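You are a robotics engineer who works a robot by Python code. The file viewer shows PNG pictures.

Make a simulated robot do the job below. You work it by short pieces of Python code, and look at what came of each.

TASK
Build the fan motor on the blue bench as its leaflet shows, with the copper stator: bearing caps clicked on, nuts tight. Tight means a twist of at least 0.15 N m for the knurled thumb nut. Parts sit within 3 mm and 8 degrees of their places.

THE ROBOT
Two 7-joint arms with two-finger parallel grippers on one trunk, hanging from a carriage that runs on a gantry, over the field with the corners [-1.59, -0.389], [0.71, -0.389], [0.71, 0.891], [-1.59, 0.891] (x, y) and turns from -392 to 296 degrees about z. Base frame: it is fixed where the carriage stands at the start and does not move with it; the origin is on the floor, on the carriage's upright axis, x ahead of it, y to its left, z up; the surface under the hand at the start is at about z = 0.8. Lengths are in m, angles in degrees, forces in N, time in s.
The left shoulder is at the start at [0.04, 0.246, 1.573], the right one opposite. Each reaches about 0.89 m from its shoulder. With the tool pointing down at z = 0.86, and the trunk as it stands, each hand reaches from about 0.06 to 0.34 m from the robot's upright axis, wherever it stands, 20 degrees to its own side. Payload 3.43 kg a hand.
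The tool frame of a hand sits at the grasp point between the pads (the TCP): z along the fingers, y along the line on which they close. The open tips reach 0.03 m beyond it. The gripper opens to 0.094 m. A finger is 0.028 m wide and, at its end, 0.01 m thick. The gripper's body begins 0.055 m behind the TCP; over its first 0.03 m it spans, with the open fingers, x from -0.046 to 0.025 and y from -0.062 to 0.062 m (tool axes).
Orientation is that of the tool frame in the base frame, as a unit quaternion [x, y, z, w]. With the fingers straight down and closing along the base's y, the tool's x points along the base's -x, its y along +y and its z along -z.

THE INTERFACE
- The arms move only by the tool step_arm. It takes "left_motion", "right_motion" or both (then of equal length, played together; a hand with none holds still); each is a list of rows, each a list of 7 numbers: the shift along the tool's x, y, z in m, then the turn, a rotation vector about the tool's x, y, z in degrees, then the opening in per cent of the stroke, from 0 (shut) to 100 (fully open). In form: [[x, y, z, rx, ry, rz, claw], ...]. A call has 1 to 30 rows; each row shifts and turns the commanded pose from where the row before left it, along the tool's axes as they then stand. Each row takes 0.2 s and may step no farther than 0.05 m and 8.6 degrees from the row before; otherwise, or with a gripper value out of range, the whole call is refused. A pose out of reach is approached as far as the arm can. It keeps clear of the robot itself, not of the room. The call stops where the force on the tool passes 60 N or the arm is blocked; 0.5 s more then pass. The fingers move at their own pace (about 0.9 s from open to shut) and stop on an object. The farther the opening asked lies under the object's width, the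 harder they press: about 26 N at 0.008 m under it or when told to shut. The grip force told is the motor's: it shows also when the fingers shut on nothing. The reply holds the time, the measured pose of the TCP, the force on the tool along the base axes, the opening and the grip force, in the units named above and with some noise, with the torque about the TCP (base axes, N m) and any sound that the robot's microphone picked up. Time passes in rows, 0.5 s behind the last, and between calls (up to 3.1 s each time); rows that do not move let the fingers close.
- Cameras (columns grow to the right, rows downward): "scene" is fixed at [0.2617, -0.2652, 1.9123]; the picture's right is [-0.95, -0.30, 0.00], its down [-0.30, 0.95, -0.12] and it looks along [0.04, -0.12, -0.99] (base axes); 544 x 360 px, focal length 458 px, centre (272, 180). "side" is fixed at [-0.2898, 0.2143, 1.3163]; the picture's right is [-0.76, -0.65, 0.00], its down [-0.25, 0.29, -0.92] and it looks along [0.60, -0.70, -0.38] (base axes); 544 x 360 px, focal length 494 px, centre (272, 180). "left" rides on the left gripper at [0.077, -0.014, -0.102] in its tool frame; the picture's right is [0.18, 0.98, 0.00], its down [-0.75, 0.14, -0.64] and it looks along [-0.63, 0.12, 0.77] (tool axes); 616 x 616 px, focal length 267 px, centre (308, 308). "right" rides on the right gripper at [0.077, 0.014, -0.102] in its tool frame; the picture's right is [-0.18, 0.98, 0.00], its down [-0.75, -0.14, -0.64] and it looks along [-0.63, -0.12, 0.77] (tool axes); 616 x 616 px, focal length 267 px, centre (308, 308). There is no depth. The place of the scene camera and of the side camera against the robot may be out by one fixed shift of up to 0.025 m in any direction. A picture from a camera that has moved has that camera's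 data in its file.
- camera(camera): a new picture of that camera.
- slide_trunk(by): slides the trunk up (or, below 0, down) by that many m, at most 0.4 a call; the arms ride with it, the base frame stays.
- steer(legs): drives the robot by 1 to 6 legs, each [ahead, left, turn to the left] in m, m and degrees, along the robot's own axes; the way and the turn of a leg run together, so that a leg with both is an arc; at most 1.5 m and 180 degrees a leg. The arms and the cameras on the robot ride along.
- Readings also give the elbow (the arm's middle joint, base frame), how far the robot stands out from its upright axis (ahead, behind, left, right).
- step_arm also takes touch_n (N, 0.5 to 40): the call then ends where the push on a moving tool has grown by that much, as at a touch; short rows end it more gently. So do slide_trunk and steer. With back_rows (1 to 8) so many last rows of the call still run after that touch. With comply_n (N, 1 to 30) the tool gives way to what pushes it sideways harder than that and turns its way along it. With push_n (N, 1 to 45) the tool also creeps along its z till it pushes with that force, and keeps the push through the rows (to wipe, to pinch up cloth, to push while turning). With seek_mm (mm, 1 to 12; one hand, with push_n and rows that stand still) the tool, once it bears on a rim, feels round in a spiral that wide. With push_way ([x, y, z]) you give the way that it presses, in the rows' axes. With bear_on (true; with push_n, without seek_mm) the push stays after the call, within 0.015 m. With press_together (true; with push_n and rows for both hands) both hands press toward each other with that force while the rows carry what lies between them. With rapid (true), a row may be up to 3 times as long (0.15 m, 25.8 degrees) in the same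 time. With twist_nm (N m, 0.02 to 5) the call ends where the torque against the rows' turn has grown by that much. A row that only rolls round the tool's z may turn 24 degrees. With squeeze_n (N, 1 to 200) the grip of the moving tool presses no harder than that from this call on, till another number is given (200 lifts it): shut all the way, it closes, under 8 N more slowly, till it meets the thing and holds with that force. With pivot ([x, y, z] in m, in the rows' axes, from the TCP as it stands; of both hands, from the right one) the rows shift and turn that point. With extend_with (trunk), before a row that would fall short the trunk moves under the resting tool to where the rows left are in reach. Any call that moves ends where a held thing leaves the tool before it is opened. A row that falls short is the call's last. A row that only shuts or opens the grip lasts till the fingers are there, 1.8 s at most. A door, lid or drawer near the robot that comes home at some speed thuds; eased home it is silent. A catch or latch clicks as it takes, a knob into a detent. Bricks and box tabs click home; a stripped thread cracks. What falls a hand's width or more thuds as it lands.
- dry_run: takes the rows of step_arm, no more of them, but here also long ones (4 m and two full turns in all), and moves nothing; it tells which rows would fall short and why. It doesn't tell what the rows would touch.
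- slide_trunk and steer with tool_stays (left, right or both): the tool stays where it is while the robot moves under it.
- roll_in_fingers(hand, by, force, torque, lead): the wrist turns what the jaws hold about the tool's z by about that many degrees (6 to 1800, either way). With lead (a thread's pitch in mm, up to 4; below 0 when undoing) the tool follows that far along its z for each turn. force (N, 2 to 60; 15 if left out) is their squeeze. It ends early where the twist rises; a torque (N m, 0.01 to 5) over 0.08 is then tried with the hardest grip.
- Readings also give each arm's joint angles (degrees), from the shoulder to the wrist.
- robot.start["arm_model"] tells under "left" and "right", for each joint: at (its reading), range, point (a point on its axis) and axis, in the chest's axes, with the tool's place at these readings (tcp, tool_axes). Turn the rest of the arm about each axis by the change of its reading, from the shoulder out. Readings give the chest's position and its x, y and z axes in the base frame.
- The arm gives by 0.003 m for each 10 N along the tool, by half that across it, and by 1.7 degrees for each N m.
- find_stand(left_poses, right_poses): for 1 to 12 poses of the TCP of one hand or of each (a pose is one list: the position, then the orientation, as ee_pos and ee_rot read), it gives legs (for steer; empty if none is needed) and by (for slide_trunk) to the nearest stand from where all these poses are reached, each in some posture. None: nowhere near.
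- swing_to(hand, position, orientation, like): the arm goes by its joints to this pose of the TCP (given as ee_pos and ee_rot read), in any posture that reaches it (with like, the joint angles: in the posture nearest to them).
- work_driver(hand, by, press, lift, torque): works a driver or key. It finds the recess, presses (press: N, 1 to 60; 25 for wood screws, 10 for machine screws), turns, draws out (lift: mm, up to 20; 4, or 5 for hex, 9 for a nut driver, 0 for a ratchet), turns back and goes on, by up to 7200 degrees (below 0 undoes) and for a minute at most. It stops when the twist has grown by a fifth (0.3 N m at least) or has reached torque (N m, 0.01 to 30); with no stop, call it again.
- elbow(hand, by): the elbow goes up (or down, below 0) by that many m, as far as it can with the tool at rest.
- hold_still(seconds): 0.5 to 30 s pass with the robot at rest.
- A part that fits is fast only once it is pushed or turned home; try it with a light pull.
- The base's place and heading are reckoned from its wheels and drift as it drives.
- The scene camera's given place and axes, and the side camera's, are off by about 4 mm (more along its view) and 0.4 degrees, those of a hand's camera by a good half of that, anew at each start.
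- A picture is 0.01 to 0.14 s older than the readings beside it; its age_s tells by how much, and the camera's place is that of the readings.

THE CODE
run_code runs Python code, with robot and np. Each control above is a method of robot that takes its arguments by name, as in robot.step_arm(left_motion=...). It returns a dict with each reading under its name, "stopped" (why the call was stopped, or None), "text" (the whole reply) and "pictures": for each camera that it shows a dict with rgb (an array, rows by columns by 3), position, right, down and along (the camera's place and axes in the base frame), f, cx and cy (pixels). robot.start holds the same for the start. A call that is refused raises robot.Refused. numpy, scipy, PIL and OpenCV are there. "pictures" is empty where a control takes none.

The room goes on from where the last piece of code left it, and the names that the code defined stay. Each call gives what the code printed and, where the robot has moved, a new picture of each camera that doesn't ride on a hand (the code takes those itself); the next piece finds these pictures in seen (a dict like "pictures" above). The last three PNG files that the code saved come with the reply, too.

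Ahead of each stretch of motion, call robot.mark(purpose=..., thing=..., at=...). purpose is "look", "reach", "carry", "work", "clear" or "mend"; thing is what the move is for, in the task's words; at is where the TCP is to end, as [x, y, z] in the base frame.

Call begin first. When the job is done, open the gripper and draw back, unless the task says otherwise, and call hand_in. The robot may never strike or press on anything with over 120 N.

Request:
begin()

```text
The code runs in /workdir/runs/start0.
time: 0.0
left_ee_pos: [0.3848, -0.0725, 1.0568]
left_ee_rot: [0.0, 1.0, 0.0, 0.001]
left_wrist_force: [-0.7, -0.3, 0.4]
left_ft_torque: [0.0, 0.03, 0.0]
left_opening: 0.0939
left_grasp_force: 0.0
left_joint angles: [9.7, -9.0, -40.7, 81.1, -5.6, -94.4, 47.2]
left_elbow: [0.1209, 0.1729, 1.2496]
right_ee_pos: [0.3665, -0.5241, 1.113]
right_ee_rot: [0.0, 1.0, -0.001, -0.001]
right_wrist_force: [0.3, 0.6, 0.7]
right_ft_torque: [-0.01, 0.0, 0.02]
right_opening: 0.0937
right_grasp_force: 0.1
right_joint angles: [15.2, 71.7, -32.2, 89.4, -73.6, -17.5, 94.3]
right_elbow: [0.0959, -0.5639, 1.4615]
trunk travel left (down, up): [-0.726, 0.055]
robot x, y, heading: [0.0011, -0.0005, -0.2]
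stands out: [0.44, 0.094, 0.312, 0.632]
chest position: [-0.0012, 0.0007, 1.5722]
chest axes: [[1.0, 0.0, 0.0], [0.0, 1.0, 0.0], [0.0, 0.0, 1.0]]
at 0 s; pictures: scene, side
```

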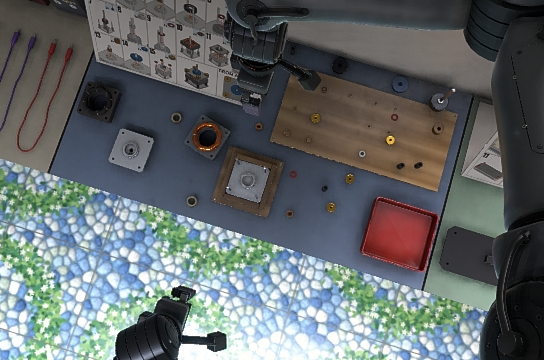

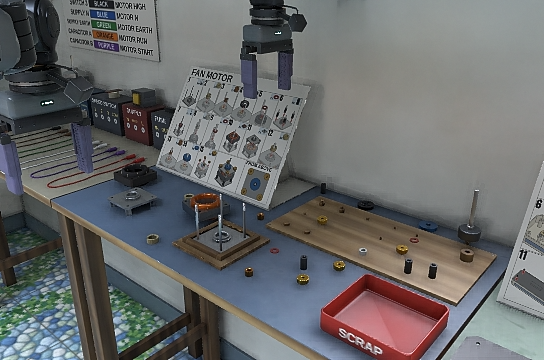

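```python
import numpy as np, cv2
from PIL import Image
print(robot.start.keys())
for k,v in robot.start.items():
    if k not in ('pictures','text'): print(k, v)
for c,p in robot.start['pictures'].items():
    print(c,{k:v for k,v in p.items() if k!='rgb'})
def save(p,name,s=1,box=None):
    a=p['rgb'] if isinstance(p,dict) else p
    if box: a=a[box[1]:box[3],box[0]:box[2]]
    if s!=1: a=cv2.resize(a,None,fx=s,fy=s,interpolation=cv2.INTER_CUBIC)
    Image.fromarray(a).save(name)
r=robot.camera(camera='left'); L0=r['pictures']['left']
r=robot.camera(camera='right'); R0=r['pictures']['right']
print(r['text'])
save(L0,'l.png',1.5);save(R0,'r.png',1.5)
save(robot.start['pictures']['side'],'s.png',5,(150,55,320,215))
```

```text
dict_keys(['stopped', 'text', 'time', 'left_ee_pos', 'left_ee_rot', 'left_wrist_force', 'left_ft_torque', 'left_opening', 'left_grasp_force', 'left_joint angles', 'left_elbow', 'right_ee_pos', 'right_ee_rot', 'right_wrist_force', 'right_ft_torque', 'right_opening', 'right_grasp_force', 'right_joint angles', 'right_elbow', 'trunk travel left (down, up)', 'robot x, y, heading', 'stands out', 'chest position', 'chest axes', 'pictures', 'arm_model'])
stopped None
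time 0.0
left_ee_pos [0.3848, -0.0725, 1.0568]
left_ee_rot [0.0, 1.0, 0.0, 0.001]
left_wrist_force [-0.7, -0.3, 0.4]
left_ft_torque [0.0, 0.03, 0.0]
left_opening 0.0939
left_grasp_force 0.0
left_joint angles [9.7, -9.0, -40.7, 81.1, -5.6, -94.4, 47.2]
left_elbow [0.1209, 0.1729, 1.2496]
right_ee_pos [0.3665, -0.5241, 1.113]
right_ee_rot [0.0, 1.0, -0.001, -0.001]
right_wrist_force [0.3, 0.6, 0.7]
right_ft_torque [-0.01, 0.0, 0.02]
right_opening 0.0937
right_grasp_force 0.1
right_joint angles [15.2, 71.7, -32.2, 89.4, -73.6, -17.5, 94.3]
right_elbow [0.0959, -0.5639, 1.4615]
trunk travel left (down, up) [-0.726, 0.055]
robot x, y, heading [0.0011, -0.0005, -0.2]
stands out [0.44, 0.094, 0.312, 0.632]
chest position [-0.0012, 0.0007, 1.5722]
chest axes [[1.0, 0.0, 0.0], [0.0, 1.0, 0.0], [0.0, 0.0, 1.0]]
arm_model {'left': {'at': [9.7, -9.04, -40.72, 81.12, -5.65, -94.36, 47.18], 'range': [[-66.0, 170.0], [-23.0, 147.0], [-147.0, 147.0], [2.0, 144.0], [-84.0, 84.0], [-115.0, 115.0], [-172.0, 172.0]], 'point': [[0.04, 0.1732, 0.0], [0.04, 0.2462, 0.0], [0.0569, 0.2302, -0.0989], [0.1192, 0.1728, -0.3226], [0.3321, -0.016, -0.3324], [0.3851, -0.0732, -0.3264], [0.3851, -0.0732, -0.3814]], 'axis': [[0.0, -1.0, 0.0], [0.9857, 0.0, 0.1684], [-0.1664, 0.1572, 0.9735], [-0.6632, -0.7484, 0.0075], [-0.0518, 0.0559, 0.9971], [-0.7334, -0.6797, 0.0], [-0.0001, 0.0001, 1.0]], 'slides': [False, False, False, False, False, False, False], 'tcp': [0.3851, -0.0732, -0.5164], 'tool_axes': [[-1.0, 0.0, -0.0001], [0.0, 1.0, -0.0001], [0.0001, -0.0001, -1.0]]}, 'right': {'at': [15.15, 71.73, -32.16, 89.39, -73.61, -17.53, 94.3], 'range': [[-66.0, 170.0], [-23.0, 147.0], [-147.0, 147.0], [2.0, 144.0], [-84.0, 84.0], [-115.0, 115.0], [-172.0, 172.0]], 'point': [[0.04, -0.1732, 0.0], [0.04, -0.2462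, 0.0], [0.0483, -0.3427, -0.0307], [0.0974, -0.5627, -0.1108], [0.3686, -0.548, -0.1966], [0.3668, -0.5247, -0.2711], [0.3668, -0.5247, -0.3261]], 'axis': [[0.0, -1.0, 0.0], [-0.9652, 0.0, -0.2614], [0.082, -0.9496, -0.3026], [0.3037, -0.2654, 0.9151], [0.0719, -0.9513, -0.2998], [0.9971, 0.0756, -0.0006], [-0.0005, -0.0014, -1.0]], 'slides': [False, False, False, False, False, False, False], 'tcp': [0.3667, -0.5249, -0.4611], 'tool_axes': [[-1.0, -0.0006, 0.0005], [-0.0006, 1.0, -0.0014], [-0.0005, -0.0014, -1.0]]}}
scene {'position': array([ 0.2617, -0.2652,  1.9123]), 'right': array([-0.9543, -0.2988,  0.    ]), 'down': array([-0.2965,  0.9472, -0.1223]), 'along': array([ 0.0365, -0.1167, -0.9925]), 'f': 458.5, 'cx': 272.0, 'cy': 180.0, 'age_s': 0.05}
right {'position': array([ 0.2889, -0.5107,  1.2143]), 'right': array([ 0.184 ,  0.9829, -0.0021]), 'down': array([ 0.7532, -0.1397,  0.6428]), 'along': array([ 0.6316, -0.1199, -0.766 ]), 'f': 267.0, 'cx': 308.0, 'cy': 308.0, 'age_s': 0.042}
left {'position': array([ 0.3086, -0.0885,  1.1583]), 'right': array([-0.1825,  0.9832, -0.0018]), 'down': array([0.7537, 0.141 , 0.6419]), 'along': array([ 0.6315,  0.1159, -0.7668]), 'f': 267.0, 'cx': 308.0, 'cy': 308.0, 'age_s': 0.051}
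side {'position': array([-0.2898,  0.2143,  1.3163]), 'right': array([-0.7575, -0.6529,  0.    ]), 'down': array([-0.2503,  0.2904, -0.9236]), 'along': array([ 0.603 , -0.6996, -0.3834]), 'f': 493.5, 'cx': 272.0, 'cy': 180.0, 'age_s': 0.079}
taken
at 0 s; pictures: l.png, r.png, s.png
```

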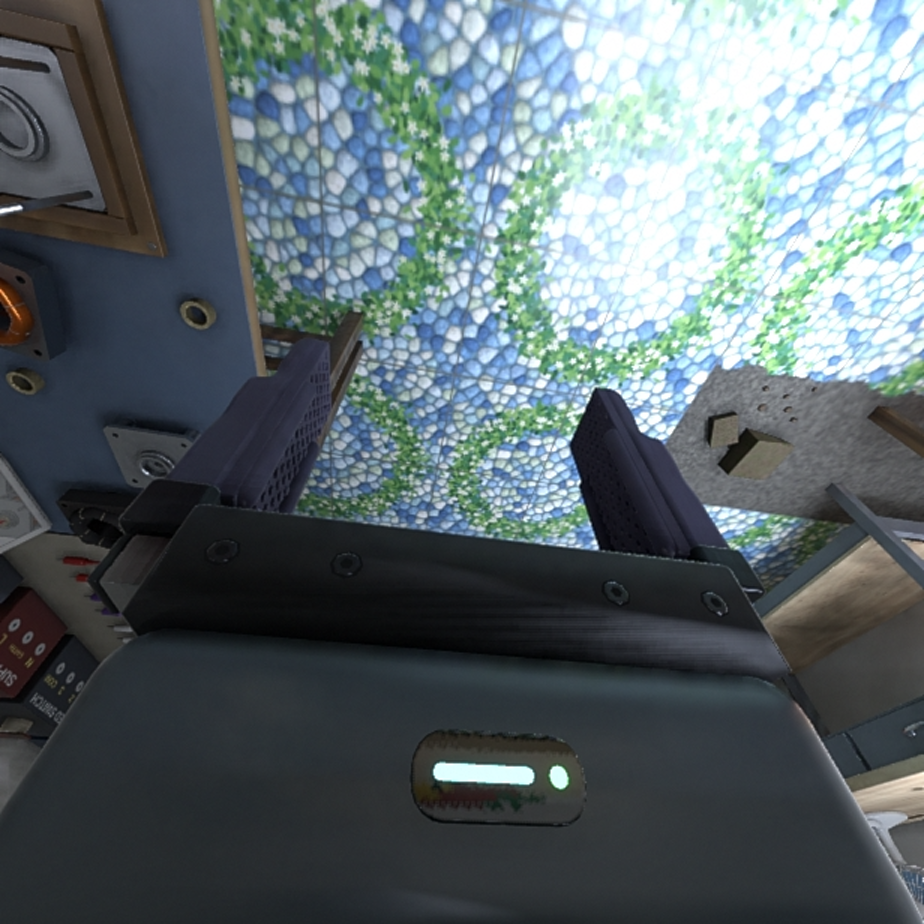

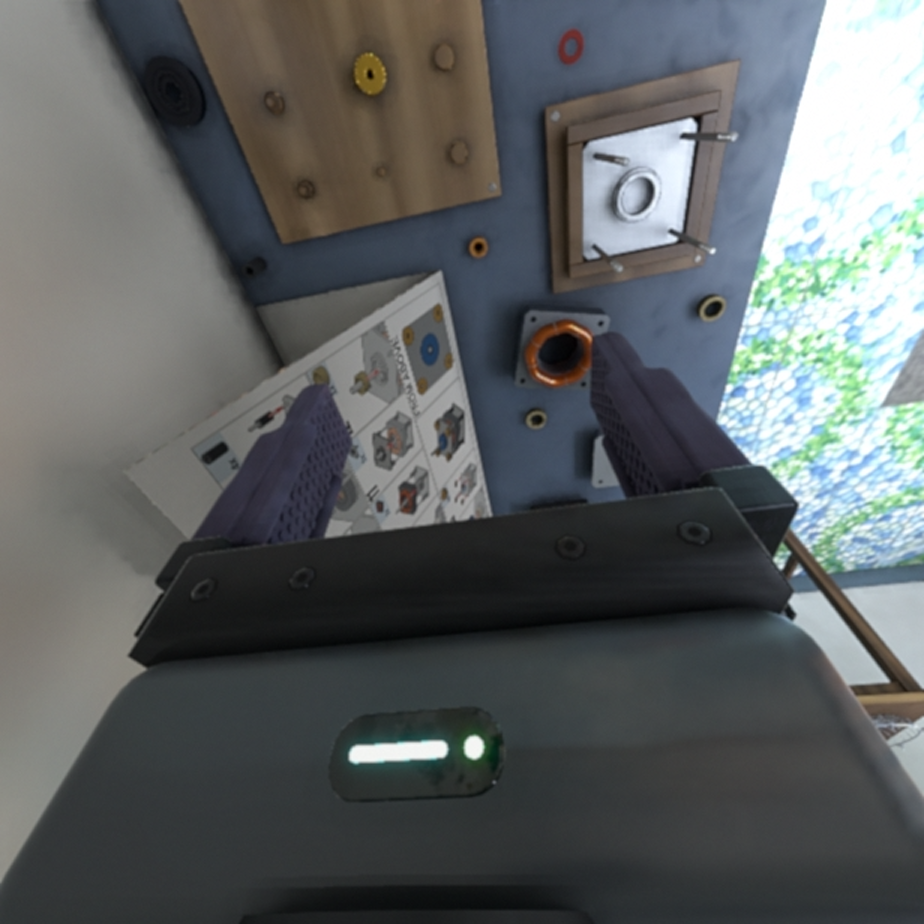

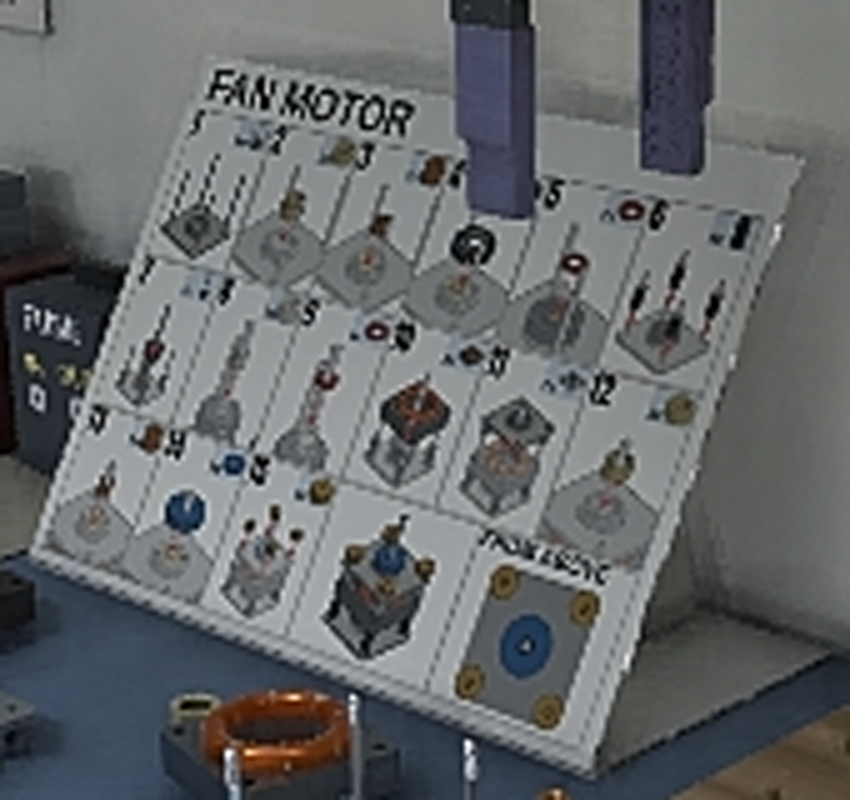

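```python
def grab(c,n=1):
    ps=[robot.camera(camera=c)['pictures'][c] for _ in range(n)]
    p=dict(ps[-1]); 
    if n>1:
        p['rgb']=np.clip(np.mean([q['rgb'].astype(float) for q in ps],0)+.5,0,255).astype(np.uint8)
        for k in ('position','right','down','along'): p[k]=np.mean([q[k] for q in ps],0)
    return p
def ray(p,u,v):
    d=p['along']+p['right']*(u-p['cx'])/p['f']+p['down']*(v-p['cy'])/p['f']
    return np.array(p['position']),d/np.linalg.norm(d)
def onz(p,u,v,z):
    o,d=ray(p,u,v); return o+d*(z-o[2])/d[2]
def proj(p,X):
    X=np.asarray(X,float)-p['position']
    z=X@p['along']
    return np.stack([p['cx']+p['f']*(X@p['right'])/z,p['cy']+p['f']*(X@p['down'])/z],-1)
def tri(obs):
    A=np.zeros((3,3));b=np.zeros(3)
    for p,u,v in obs:
        o,d=ray(p,u,v);M=np.eye(3)-np.outer(d,d);A+=M;b+=M@o
    X=np.linalg.solve(A,b)
    return X,[np.round(proj(p,X)-[u,v],1) for p,u,v in obs]
SC0=grab('scene',6);SD0=grab('side',6)
print(robot.camera(camera='side')['text'])
save(SC0,'a.png',4,(40,0,300,230))
save(SC0,'b.png',4,(230,30,490,290))
save(SD0,'c.png',3,(90,150,520,360))
```

```text
taken
at 0 s; pictures: a.png, b.png, c.png
```

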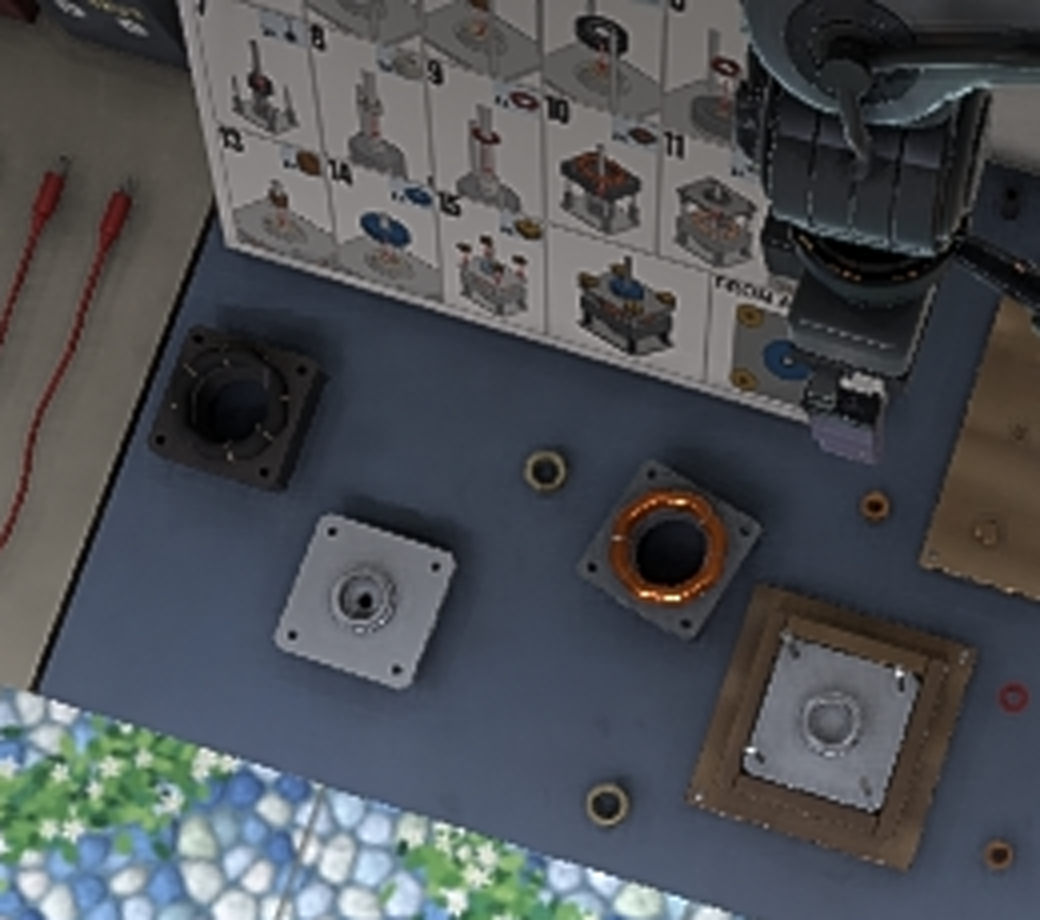

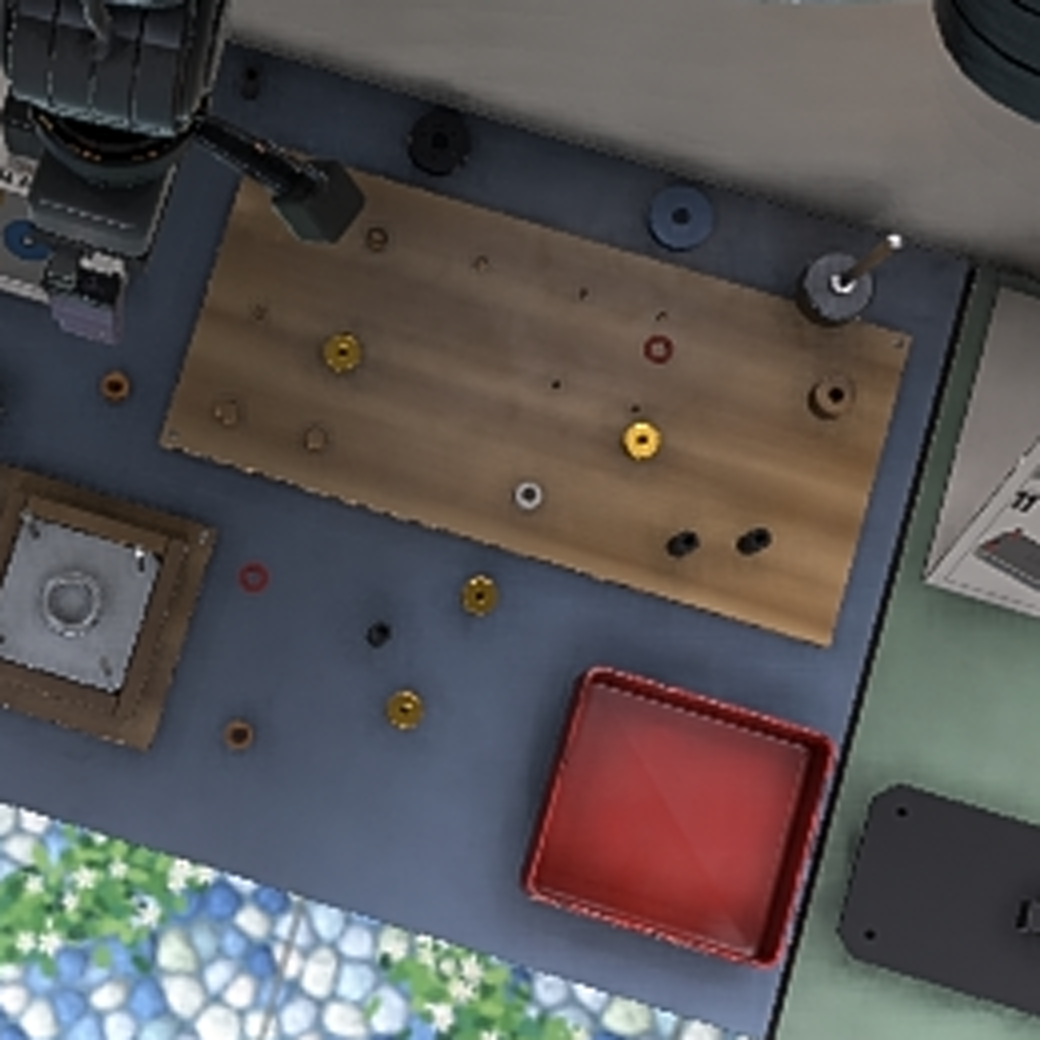

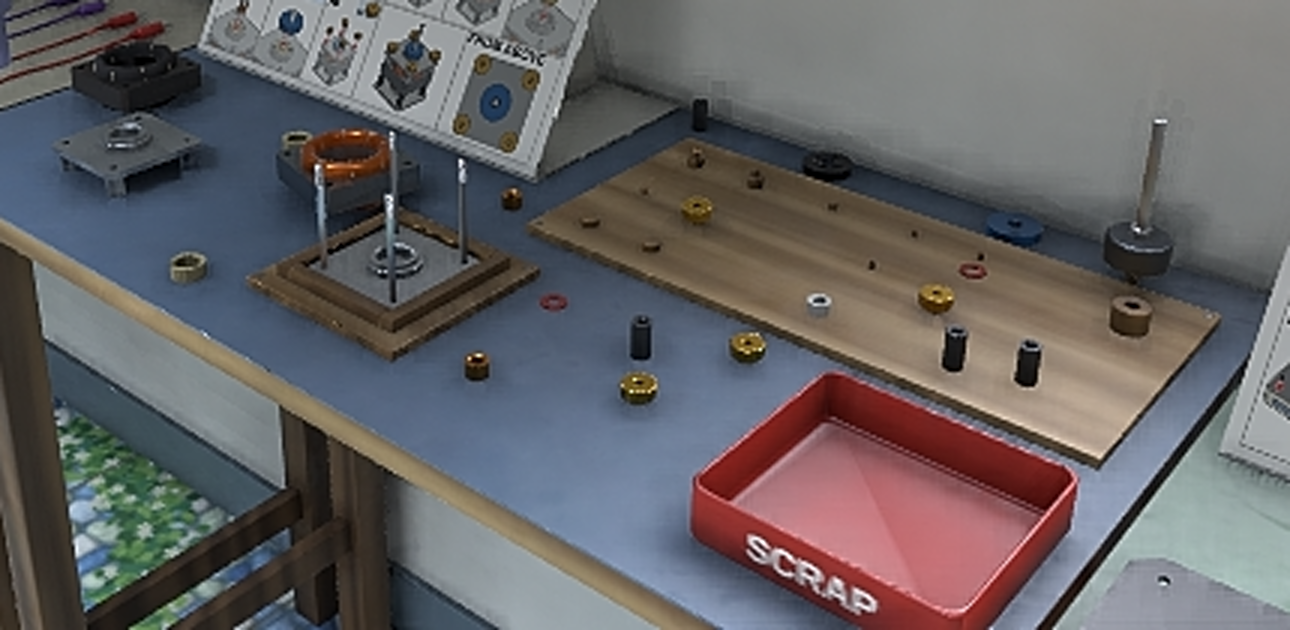

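```python
R0=grab('right',6);L0=grab('left',6)
def A(u,v): return (SC0,40+(u+.5)/4-.5,(v+.5)/4-.5)
def B(u,v): return (SC0,230+(u+.5)/4-.5,30+(v+.5)/4-.5)
def C(u,v): return (SD0,90+(u+.5)/3-.5,150+(v+.5)/3-.5)
def Rr(u,v): return (R0,(u+.5)/1.5-.5,(v+.5)/1.5-.5)
def Lr(u,v): return (L0,(u+.5)/1.5-.5,(v+.5)/1.5-.5)
pts={'feltA':[A(606,804),C(188,260),Rr(713,307),Lr(196,314)],
'feltB':[A(545,470),C(298,137),Rr(536,420),Lr(22,381)],
'bushA':[A(875,505),C(512,193),Rr(478,247)],
'bushB':[B(238,735),C(477,358)],
'redA':[B(253,577),C(553,301),Rr(571,46)],
'redB':[B(658,349),C(973,270)],
'nut1':[B(342,352),C(696,205),Rr(370,73)],
'nut2':[B(642,439),C(936,293)],
'nut3':[B(479,595),C(748,341)],
'nut4':[B(405,709),C(639,382)],
'sp1':[B(380,632),C(641,318)],
'sp2':[B(686,541),C(955,330)],
'sp3':[B(758,539),C(1029,344)],
'sp4':[B(251,76),C(700,101),Rr(250,270)],
'white':[B(528,494),C(819,299)],
'capK':[B(439,140),C(827,160),Rr(172,90)],
'capB':[B(681,216),C(1014,223)],
'rotor_top':[B(894,241),C(1160,121)],
'rotor_body':[B(842,284),C(1140,232)],
'pocket':[A(831,722),C(395,256),Rr(637,194)],
'stator':[A(668,546),C(347,148),Rr(559,352)],
'plate':[A(363,598),C(128,130),Lr(153,464)],
'holder':[B(835,395),C(1131,303)],
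}
for k,o in pts.items():
    X,e=tri(o[:2]); s=f'{k:10s} {np.round(X,4)} {e}'
    if len(o)>2:
        X,e=tri(o); s+=f' | {np.round(X,4)} {e}'
    print(s)
```

```text
feltA      [ 0.468  -0.2905  0.8289] [array([ 0.9, -0.6]), array([-1.3,  0. ])] | [ 0.4694 -0.2921  0.8206] [array([ 1.2, -1.2]), array([-0.7,  3.1]), array([3.5, 2.2]), array([-3.9,  0.3])]
feltB      [ 0.568  -0.4716  0.8282] [array([ 1. , -0.6]), array([-1.1,  0. ])] | [ 0.5695 -0.4729  0.82  ] [array([ 1.3, -0.3]), array([-0.9,  2.8]), array([1.2, 1.5]), array([-5.4,  1.6])]
bushA      [ 0.3711 -0.5101  0.8277] [array([ 0.7, -0.4]), array([-0.8,  0.1])] | [ 0.3713 -0.5114  0.8267] [array([ 0.8, -0.8]), array([-0.5,  0.3]), array([1.2, 0.4])]
bushB      [ 0.2378 -0.3305  0.8288] [array([ 0.8, -0.4]), array([-1.2,  0.1])]
redA       [ 0.2573 -0.4241  0.8185] [array([ 0.6, -0.3]), array([-0.8,  0.1])] | [ 0.2593 -0.427   0.8152] [array([ 0.1, -1.5]), array([-0.6,  0.6]), array([ 2.3, -2.5])]
redB       [ 0.0633 -0.6303  0.8248] [array([ 0.6, -0.2]), array([-0.8,  0.2])]
nut1       [ 0.2463 -0.5678  0.8369] [array([ 0.6, -0.3]), array([-0.7,  0.1])] | [ 0.2478 -0.5684  0.8358] [array([ 0. , -0.6]), array([-1.2,  0.3]), array([-1.1, -2.9])]
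nut2       [ 0.0601 -0.5704  0.8351] [array([ 0.4, -0.1]), array([-0.4,  0.1])]
nut3       [ 0.1254 -0.4526  0.8285] [array([ 0.7, -0.3]), array([-1. ,  0.2])]
nut4       [ 0.1485 -0.3741  0.8287] [array([ 0.6, -0.3]), array([-0.8,  0.1])]
sp1        [ 0.1766 -0.4118  0.8433] [array([ 0.7, -0.3]), array([-0.9,  0.1])]
sp2        [ 0.0214 -0.5155  0.8489] [array([ 0.5, -0.1]), array([-0.6,  0.1])]
sp3        [-0.0185 -0.5292  0.8491] [array([ 0.4, -0.1]), array([-0.6,  0.1])]
sp4        [ 0.3485 -0.7156  0.8416] [array([ 0.9, -0.4]), array([-0.9,  0.2])] | [ 0.3483 -0.7133  0.8418] [array([0.7, 0.5]), array([-1.4,  0.4]), array([-2.6,  0.2])]
white      [ 0.1152 -0.5188  0.8324] [array([ 0.5, -0.2]), array([-0.7,  0.1])]
capK       [ 0.2276 -0.7174  0.8246] [array([ 0.6, -0.2]), array([-0.6,  0.1])] | [ 0.2286 -0.7159  0.8237] [array([-0. ,  0.3]), array([-1.4,  0.6]), array([-4.6, -2.2])]
capB       [ 0.0724 -0.7154  0.8235] [array([ 0.4, -0.1]), array([-0.5,  0.1])]
rotor_top  [-0.0227 -0.6887  0.9391] [array([ 0.4, -0.1]), array([-0.5,  0.1])]
rotor_body [-0.0227 -0.6882  0.8602] [array([ 0.3, -0.1]), array([-0.3,  0.1])]
pocket     [ 0.3552 -0.3756  0.8369] [array([ 0.8, -0.5]), array([-1.1,  0.1])] | [ 0.3562 -0.3788  0.8332] [array([ 0.9, -1.7]), array([-0.3,  1. ]), array([3.2, 0.6])]
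stator     [ 0.4768 -0.4443  0.8555] [array([ 0.8, -0.5]), array([-1. ,  0.1])] | [ 0.4755 -0.4469  0.8516] [array([ 1.9, -1. ]), array([0.4, 1.4]), array([2.8, 3.7])]
plate      [ 0.6386 -0.3628  0.8507] [array([ 1.2, -0.7]), array([-1.4, -0. ])] | [ 0.6385 -0.3619  0.8442] [array([1.9, 0.1]), array([-1.4,  2.7]), array([-3.9,  4.3])]
holder     [-0.0418 -0.629   0.8408] [array([ 0.4, -0.1]), array([-0.5,  0.1])]
at 0 s; pictures: none, as the robot has not moved
```

```python
def S5(u,v): return (SD0,150+(u+.5)/5-.5,55+(v+.5)/5-.5)
print('leaf BL',tri([A(226,246),S5(31,555)]))
print('leaf BR',tri([Rr(441,271),S5(594,778)]))
print('leaf TR',tri([Rr(123,472),S5(805,158)]))
print('leaf back',tri([Rr(257,308),S5(845,651)]))
for n,o in {'wall1':B(235,45),'wall2':B(975,265),'front1':A(35,692),'front2':B(0,803),'front3':B(740,1038),'left':A(215,210),'wallS':C(700,103),'wallS2':C(1265,275)}.items():
    print(n,np.round(onz(*o,0.815),4))
print('rods',[np.round(tri(o)[0],4) for o in ([A(793,637),C(392,133),Rr(619,268)],[A(901,672),C(462,160),Rr(626,161)],[A(750,750),C(318,166),Rr(713,251)],[A(865,780),C(390,197),Rr(735,137)])])
def rectify(p,O,ex,ey,w,h,s):
    uu,vv=np.meshgrid(np.arange(int(w*s))/s,np.arange(int(h*s))/s)
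    X=O+uu[...,None]*ex+vv[...,None]*ey
    q=proj(p,X).astype(np.float32)
    return cv2.remap(p['rgb'],q[...,0],q[...,1],cv2.INTER_CUBIC)
BL=tri([A(226,246),S5(31,555)])[0];BR=tri([Rr(441,271),S5(594,778)])[0];TR=tri([Rr(123,472),S5(805,158)])[0]
ex=(BR-BL)/np.linalg.norm(BR-BL);ey=BR-TR;H=np.linalg.norm(ey);ey/=H;W=np.linalg.norm(BR-BL)
print(W,H,ex,ey)
TL=BL-ey*H
save(rectify(SD0,TL-0.01*ex-0.01*ey,ex,ey,W+.02,H+.02,3000),'a.png')
save(rectify(SC0,TL-0.01*ex-0.01*ey,ex,ey,W+.02,H+.02,3000),'b.png')
save(rectify(R0,TL-0.01*ex-0.01*ey,ex,ey,W+.02,H+.02,3000),'c.png')
```

```text
leaf BL (array([ 0.80221375, -0.54862576,  0.82414501]), [array([ 1.4, -0.8]), array([-1.4, -0. ])])
leaf BR (array([ 0.38371582, -0.55093543,  0.81849068]), [array([-1.3, -1.2]), array([-1. , -0.1])])
leaf TR (array([ 0.37328811, -0.68254832,  1.08303481]), [array([-8.2, -1.6]), array([-1.8,  0.6])])
leaf back (array([ 0.38031369, -0.73592368,  0.82176502]), [array([-4.3, -2.5]), array([-2.4,  0.3])])
wall1 [ 0.3678 -0.7416  0.815 ]
wall2 [-0.1096 -0.7422  0.815 ]
front1 [ 0.823  -0.2499  0.815 ]
front2 [ 0.3622 -0.2489  0.815 ]
front3 [-0.0937 -0.2482  0.815 ]
left [ 0.8238 -0.568   0.815 ]
wallS [ 0.3805 -0.7664  0.815 ]
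wallS2 [-0.084 -0.772  0.815]
rods [array([ 0.3867, -0.4106,  0.9034]), array([ 0.3231, -0.4105,  0.903 ]), array([ 0.389 , -0.3446,  0.9009]), array([ 0.3237, -0.3462,  0.9004])]
0.4185425018635235 0.2956590709126204 [-0.99989351 -0.00551837 -0.01350956] [ 0.03526935  0.44515085 -0.89476074]
at 0 s; pictures: a.png, b.png, c.png
```

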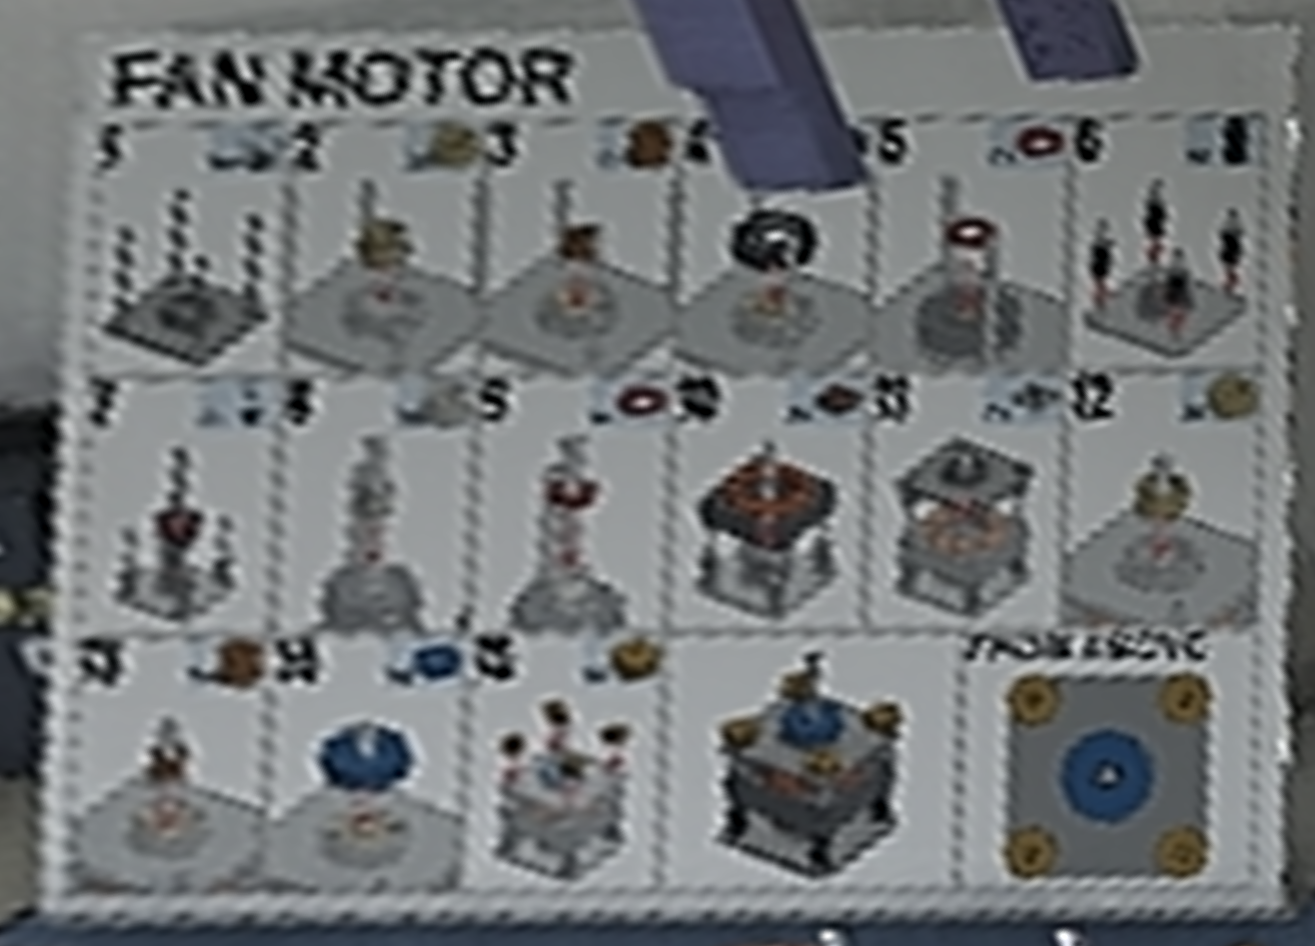

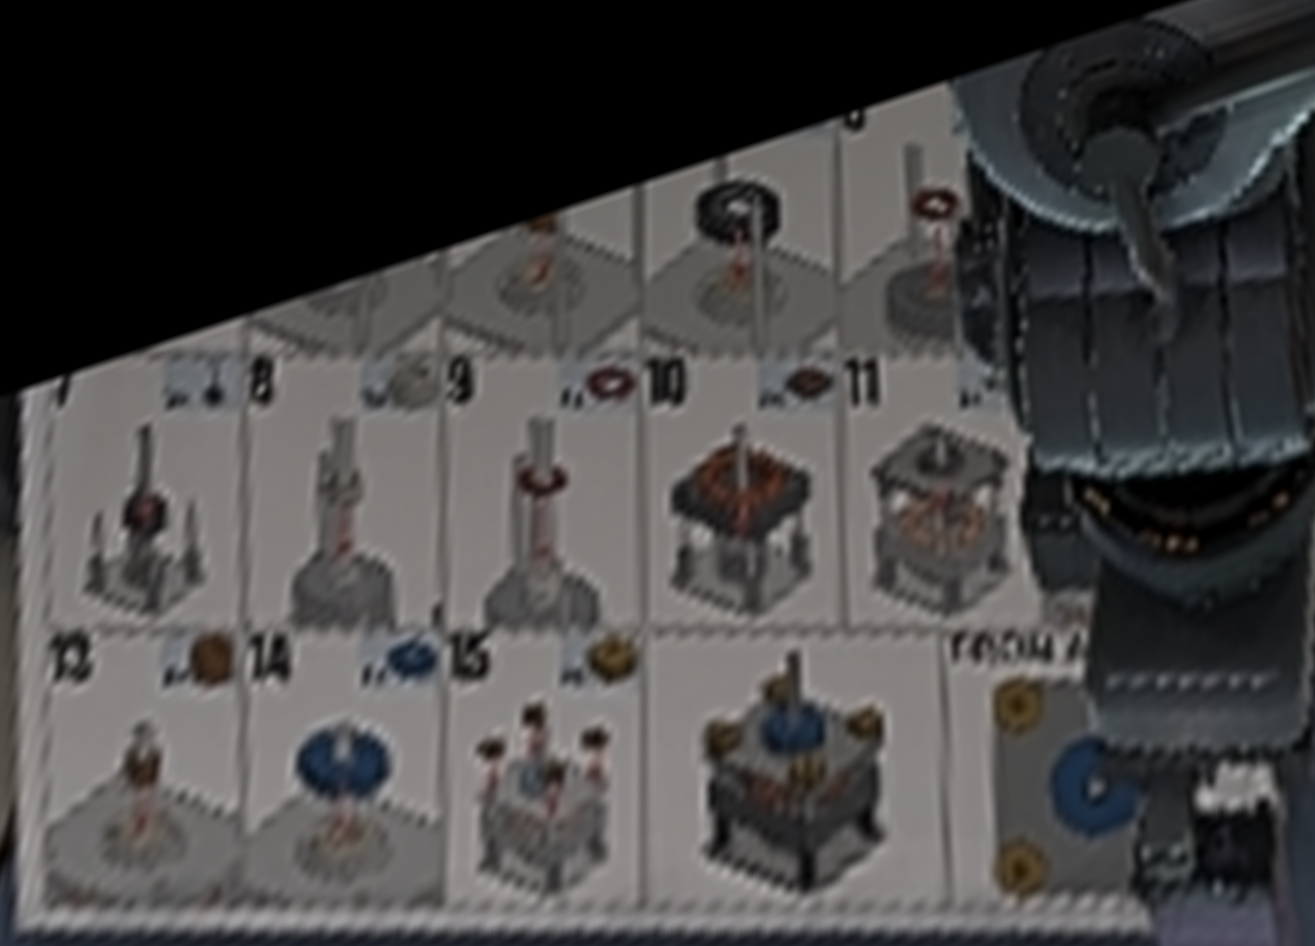

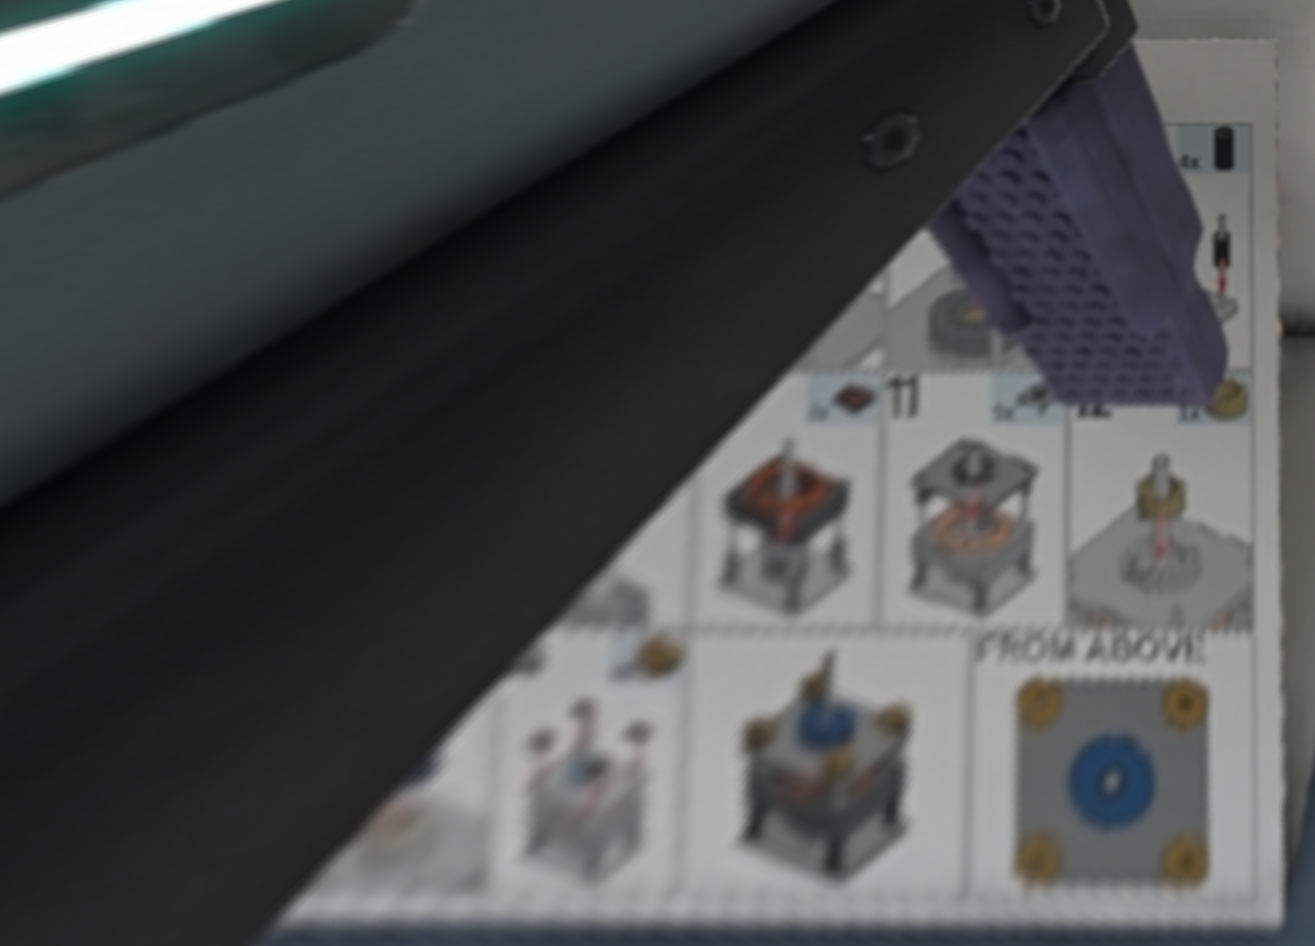

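```python
from scipy.spatial.transform import Rotation as Rot
from scipy.optimize import least_squares
AM=robot.start['arm_model']
def fk(h,q):
    m=AM[h];R=np.eye(3);t=np.zeros(3);P=[]
    for i in range(7):
        p=np.array(m['point'][i]);a=np.array(m['axis'][i]);a=a/np.linalg.norm(a)
        P.append(R@p+t)
        Ri=Rot.from_rotvec(a*np.radians(q[i]-m['at'][i])).as_matrix()
        t=t+R@(p-Ri@p);R=R@Ri
    return R@np.array(m['tcp'])+t,R@np.array(m['tool_axes']).T,np.array(P)
def Rz(a): return Rot.from_euler('z',a,degrees=True).as_matrix()
def Ry(a): return Rot.from_euler('y',a,degrees=True).as_matrix()
def Rx(a): return Rot.from_euler('x',a,degrees=True).as_matrix()
D0=np.diag([-1.,1,-1])
def ori(yaw,tilt=0):
    # yaw: heading the hand 'faces' (camera is behind); tilt>0: fingers point forward, wrist leans back
    return Rz(yaw)@Ry(-tilt)@D0
def ik(h,pos,R,chest,head,q0=None):
    Rc=Rz(head);p=Rc.T@(np.array(pos)-chest);Rt=Rc.T@R
    rg=np.array(AM[h]['range']);mid=rg.mean(1);half=(rg[:,1]-rg[:,0])/2
    def f(q):
        a,b,_=fk(h,q)
        return np.r_[(a-p)*100,Rot.from_matrix(b@Rt.T).as_rotvec()*30,0.1*((q-mid)/half)**3]
    s=least_squares(f,np.clip(q0 if q0 is not None else AM[h]['at'],rg[:,0]+1,rg[:,1]-1),bounds=(rg[:,0],rg[:,1]),max_nfev=60)
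    a,b,P=fk(h,s.x)
    return s.x,np.linalg.norm(a-p),np.min(half-abs(s.x-mid)),(Rc@P.T).T+chest
print(ori(-90,20)[:,2], ori(-90,0)[:,0])
for zz in (1.2,1.3,1.4,1.5): print(zz,onz(*B(790,2),zz))
T={'nestlow':([.355,-.376,.86],ori(-90)),'nesthi':([.355,-.376,1.02],ori(-90)),'felt':([.468,-.29,.845],ori(-90)),'plate':([.64,-.36,.86],ori(-90)),
'feltB':([.568,-.47,.845],ori(-90,15)),'rotor':([-.023,-.688,.94],ori(-105,0)),'rotorhi':([-.023,-.688,1.0],ori(-105,0)),'capB':([.072,-.705,.845],ori(-90,20)),'sp3':([-.02,-.53,.86],ori(-110)),'sp4':([.335,-.70,.855],ori(-45,35)),'bushB':([.238,-.33,.845],ori(-90))}
for (bx,by,hd,cz) in [(0.02,-0.10,-90,1.40),(0.0,-0.15,-90,1.42),(-0.03,-0.15,-90,1.40),(0.0,-0.2,-75,1.42),(-0.03,-0.25,-60,1.42)]:
    print(bx,by,hd,cz)
    for k,(p,R) in T.items():
        q,e,m,P=ik('left',p,R,np.array([bx,by,cz]),hd)
        print('   ',k,np.round(q),round(e,4),round(m),np.round(P[3],2))
```

```text
[ 7.59437276e-17 -3.42020143e-01 -9.39692621e-01] [-2.22044605e-16  1.00000000e+00  0.00000000e+00]
1.2 [ 0.12002892 -0.6596032   1.2       ]
1.3 [ 0.13991816 -0.60423282  1.3       ]
1.4 [ 0.1598074  -0.54886244  1.4       ]
1.5 [ 0.17969665 -0.49349207  1.5       ]
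0.02 -0.1 -90 1.4
    nestlow [-22.  -1.   7. 113.  44. -92. -51.] 0.0 22 [ 0.26 -0.04  1.07]
    nesthi [ -20.   -7.   19.  137.    0. -115.  -21.] 0.0059 0 [ 0.23 -0.05  1.07]
    felt [-15. -14.  39. 110.  49. -89. -90.] 0.0 9 [ 0.2  -0.08  1.07]
    plate [  4.   7.  54.  84.  24. -92. -79.] 0.0 23 [ 0.33 -0.18  1.07]
    feltB [  4.   7.  55.  80. -53. -73.  -2.] 0.0 30 [ 0.33 -0.18  1.07]
    rotor [ 50. -16. -22.  30. -40. -79.  51.] 0.0 7 [ 0.16 -0.41  1.21]
    rotorhi [ 49. -18. -13.  39. -53. -92.  59.] 0.0 5 [ 0.16 -0.4   1.21]
    capB [ 34.   1. -41.  51. -21. -59.  57.] 0.0 24 [ 0.25 -0.35  1.13]
    sp3 [ 16.  -9. -30.  70. -38. -89.  49.] 0.0 14 [ 0.2  -0.26  1.09]
    sp4 [ 24.  20. -37.  66.  11. -66.  67.] 0.0 43 [ 0.36 -0.29  1.11]
    bushB [-31.   6. -16. 117.  39. -84. -23.] 0.0 27 [0.29 0.01 1.1 ]
0.0 -0.15 -90 1.42
    nestlow [-24. -12.  18. 113.  45. -85. -66.] 0.0 11 [ 0.19 -0.08  1.1 ]
    nesthi [ -32.   11.    9.  139.   38. -113.  -38.] 0.0 2 [ 0.31 -0.04  1.12]
    felt [-11. -17.  72. 106. -58. -84. -15.] 0.0 6 [ 0.18 -0.14  1.09]
    plate [  2.   8.  72.  80. -34. -88. -37.] 0.0 27 [ 0.32 -0.21  1.09]
    feltB [  0.   7.  60.  79. -55. -70.  -6.] 0.0 29 [ 0.31 -0.21  1.09]
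    rotor [ 36. -13. -20.  50. -52. -87.  60.] 0.0 10 [ 0.16 -0.41  1.17]
    rotorhi [  30.  -14.  -30.   68.   19. -102.   -1.] 0.0 9 [ 0.15 -0.38  1.15]
    capB [ 26.   8. -43.  63. -22. -61.  62.] 0.0 31 [ 0.27 -0.36  1.13]
    sp3 [  7.  -4. -33.  80. -29. -89.  43.] 0.0 19 [ 0.21 -0.26  1.09]
    sp4 [ 15.  23. -34.  74.  17. -64.  62.] 0.0 46 [ 0.36 -0.3   1.12]
    bushB [-33.  24.  -7. 116. -55. -71.  74.] 0.0 28 [ 0.38 -0.05  1.14]
-0.03 -0.15 -90 1.4
    nestlow [-23.  -8.  20. 115.  50. -91. -71.] 0.0 15 [ 0.18 -0.09  1.08]
    nesthi [ -20.  -14.   34.  140.    0. -115.  -37.] 0.0033 0 [ 0.15 -0.1   1.08]
    felt [ -10.  -14.   55.  107.   48.  -90. -104.] 0.0 9 [ 0.16 -0.15  1.07]
    plate [  4.  10.  70.  80. -12. -91. -58.] 0.0 24 [ 0.31 -0.22  1.07]
    feltB [  7.   6.  69.  79. -50. -78. -20.] 0.0 29 [ 0.28 -0.24  1.07]
    rotor [ 26. -12. -24.  68.   6. -97.   6.] 0.0 11 [ 0.13 -0.36  1.12]
    rotorhi [  30.  -10.  -31.   74.   26. -106.   -8.] 0.0 9 [ 0.14 -0.38  1.13]
    capB [ 23.  10. -36.  70. -23. -65.  57.] 0.0 33 [ 0.26 -0.34  1.1 ]
    sp3 [  3.  -2. -38.  89.  13. -93.   5.] 0.0 21 [ 0.19 -0.23  1.06]
    sp4 [ 12.  25. -28.  77.  14. -65.  60.] 0.0 48 [ 0.34 -0.28  1.1 ]
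    bushB [-38.   1.  14. 120. -54. -78.  43.] 0.0 24 [ 0.23 -0.    1.12]
0.0 -0.2 -75 1.42
    nestlow [-25.  -4.   3. 112.  40. -86. -59.] 0.0 19 [ 0.2  -0.07  1.1 ]
    nesthi [ -26.   16.   -4.  138.   33. -114.  -35.] 0.0 1 [ 0.31 -0.04  1.11]
    felt [-31.  29.  19. 103. -73. -54.  51.] 0.0 11 [ 0.38 -0.01  1.16]
    plate [  5.   9.  55.  78. -42. -88. -29.] 0.0 27 [ 0.34 -0.2   1.09]
    feltB [  2.  10.  40.  77. -56. -67.   0.] 0.0 28 [ 0.33 -0.19  1.09]
    rotor [ 34. -22. -33.  47. -44. -86.  53.] 0.0 1 [ 0.16 -0.4   1.18]
    rotorhi [  27.  -23.  -39.   65.    7. -100.    7.] 0.0 0 [ 0.15 -0.37  1.16]
    capB [ 33.  -0. -60.  58. -27. -58.  69.] 0.0 23 [ 0.27 -0.37  1.14]
    sp3 [  7.  -7. -49.  78. -20. -88.  34.] 0.0 16 [ 0.2  -0.25  1.09]
    sp4 [ 23.  18. -51.  70.  12. -64.  68.] 0.0 41 [ 0.37 -0.3   1.13]
    bushB [-30.  22. -14. 116. -50. -76.  58.] 0.0 28 [ 0.33 -0.02  1.13]
-0.03 -0.25 -60 1.42
    nestlow [-20.  -0.  -3. 109.  32. -88. -60.] 0.0 23 [ 0.16 -0.09  1.09]
    nesthi [ -18.   11.   -5.  133.   22. -115.  -41.] 0.0 0 [ 0.22 -0.06  1.09]
    felt [-11.  -7.  41. 100. -46. -87. -26.] 0.0 16 [ 0.17 -0.13  1.08]
    plate [ 13.  16.  36.  65. -45. -83. -24.] 0.0 32 [ 0.35 -0.19  1.11]
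    feltB [ 11.  13.  25.  68. -52. -66.  -6.] 0.0 32 [ 0.32 -0.2   1.1 ]
    rotor [ 20. -23. -48.  63. -11. -91.  18.] 0.0107 0 [ 0.13 -0.35  1.14]
    rotorhi [  20.  -23.  -53.   72.   13. -101.   -1.] 0.0129 0 [ 0.13 -0.35  1.14]
    capB [ 31.  -5. -67.  58. -27. -56.  63.] 0.0 18 [ 0.24 -0.35  1.14]
    sp3 [  4.  -6. -59.  82. -10. -89.  19.] 0.0 17 [ 0.17 -0.22  1.09]
    sp4 [ 30.  13. -62.  67.   3. -61.  73.] 0.0 36 [ 0.34 -0.29  1.14]
    bushB [-29.  17. -12. 114. -47. -78.  35.] 0.0 30 [0.22 0.   1.12]
at 0 s; pictures: none, as the robot has not moved
```

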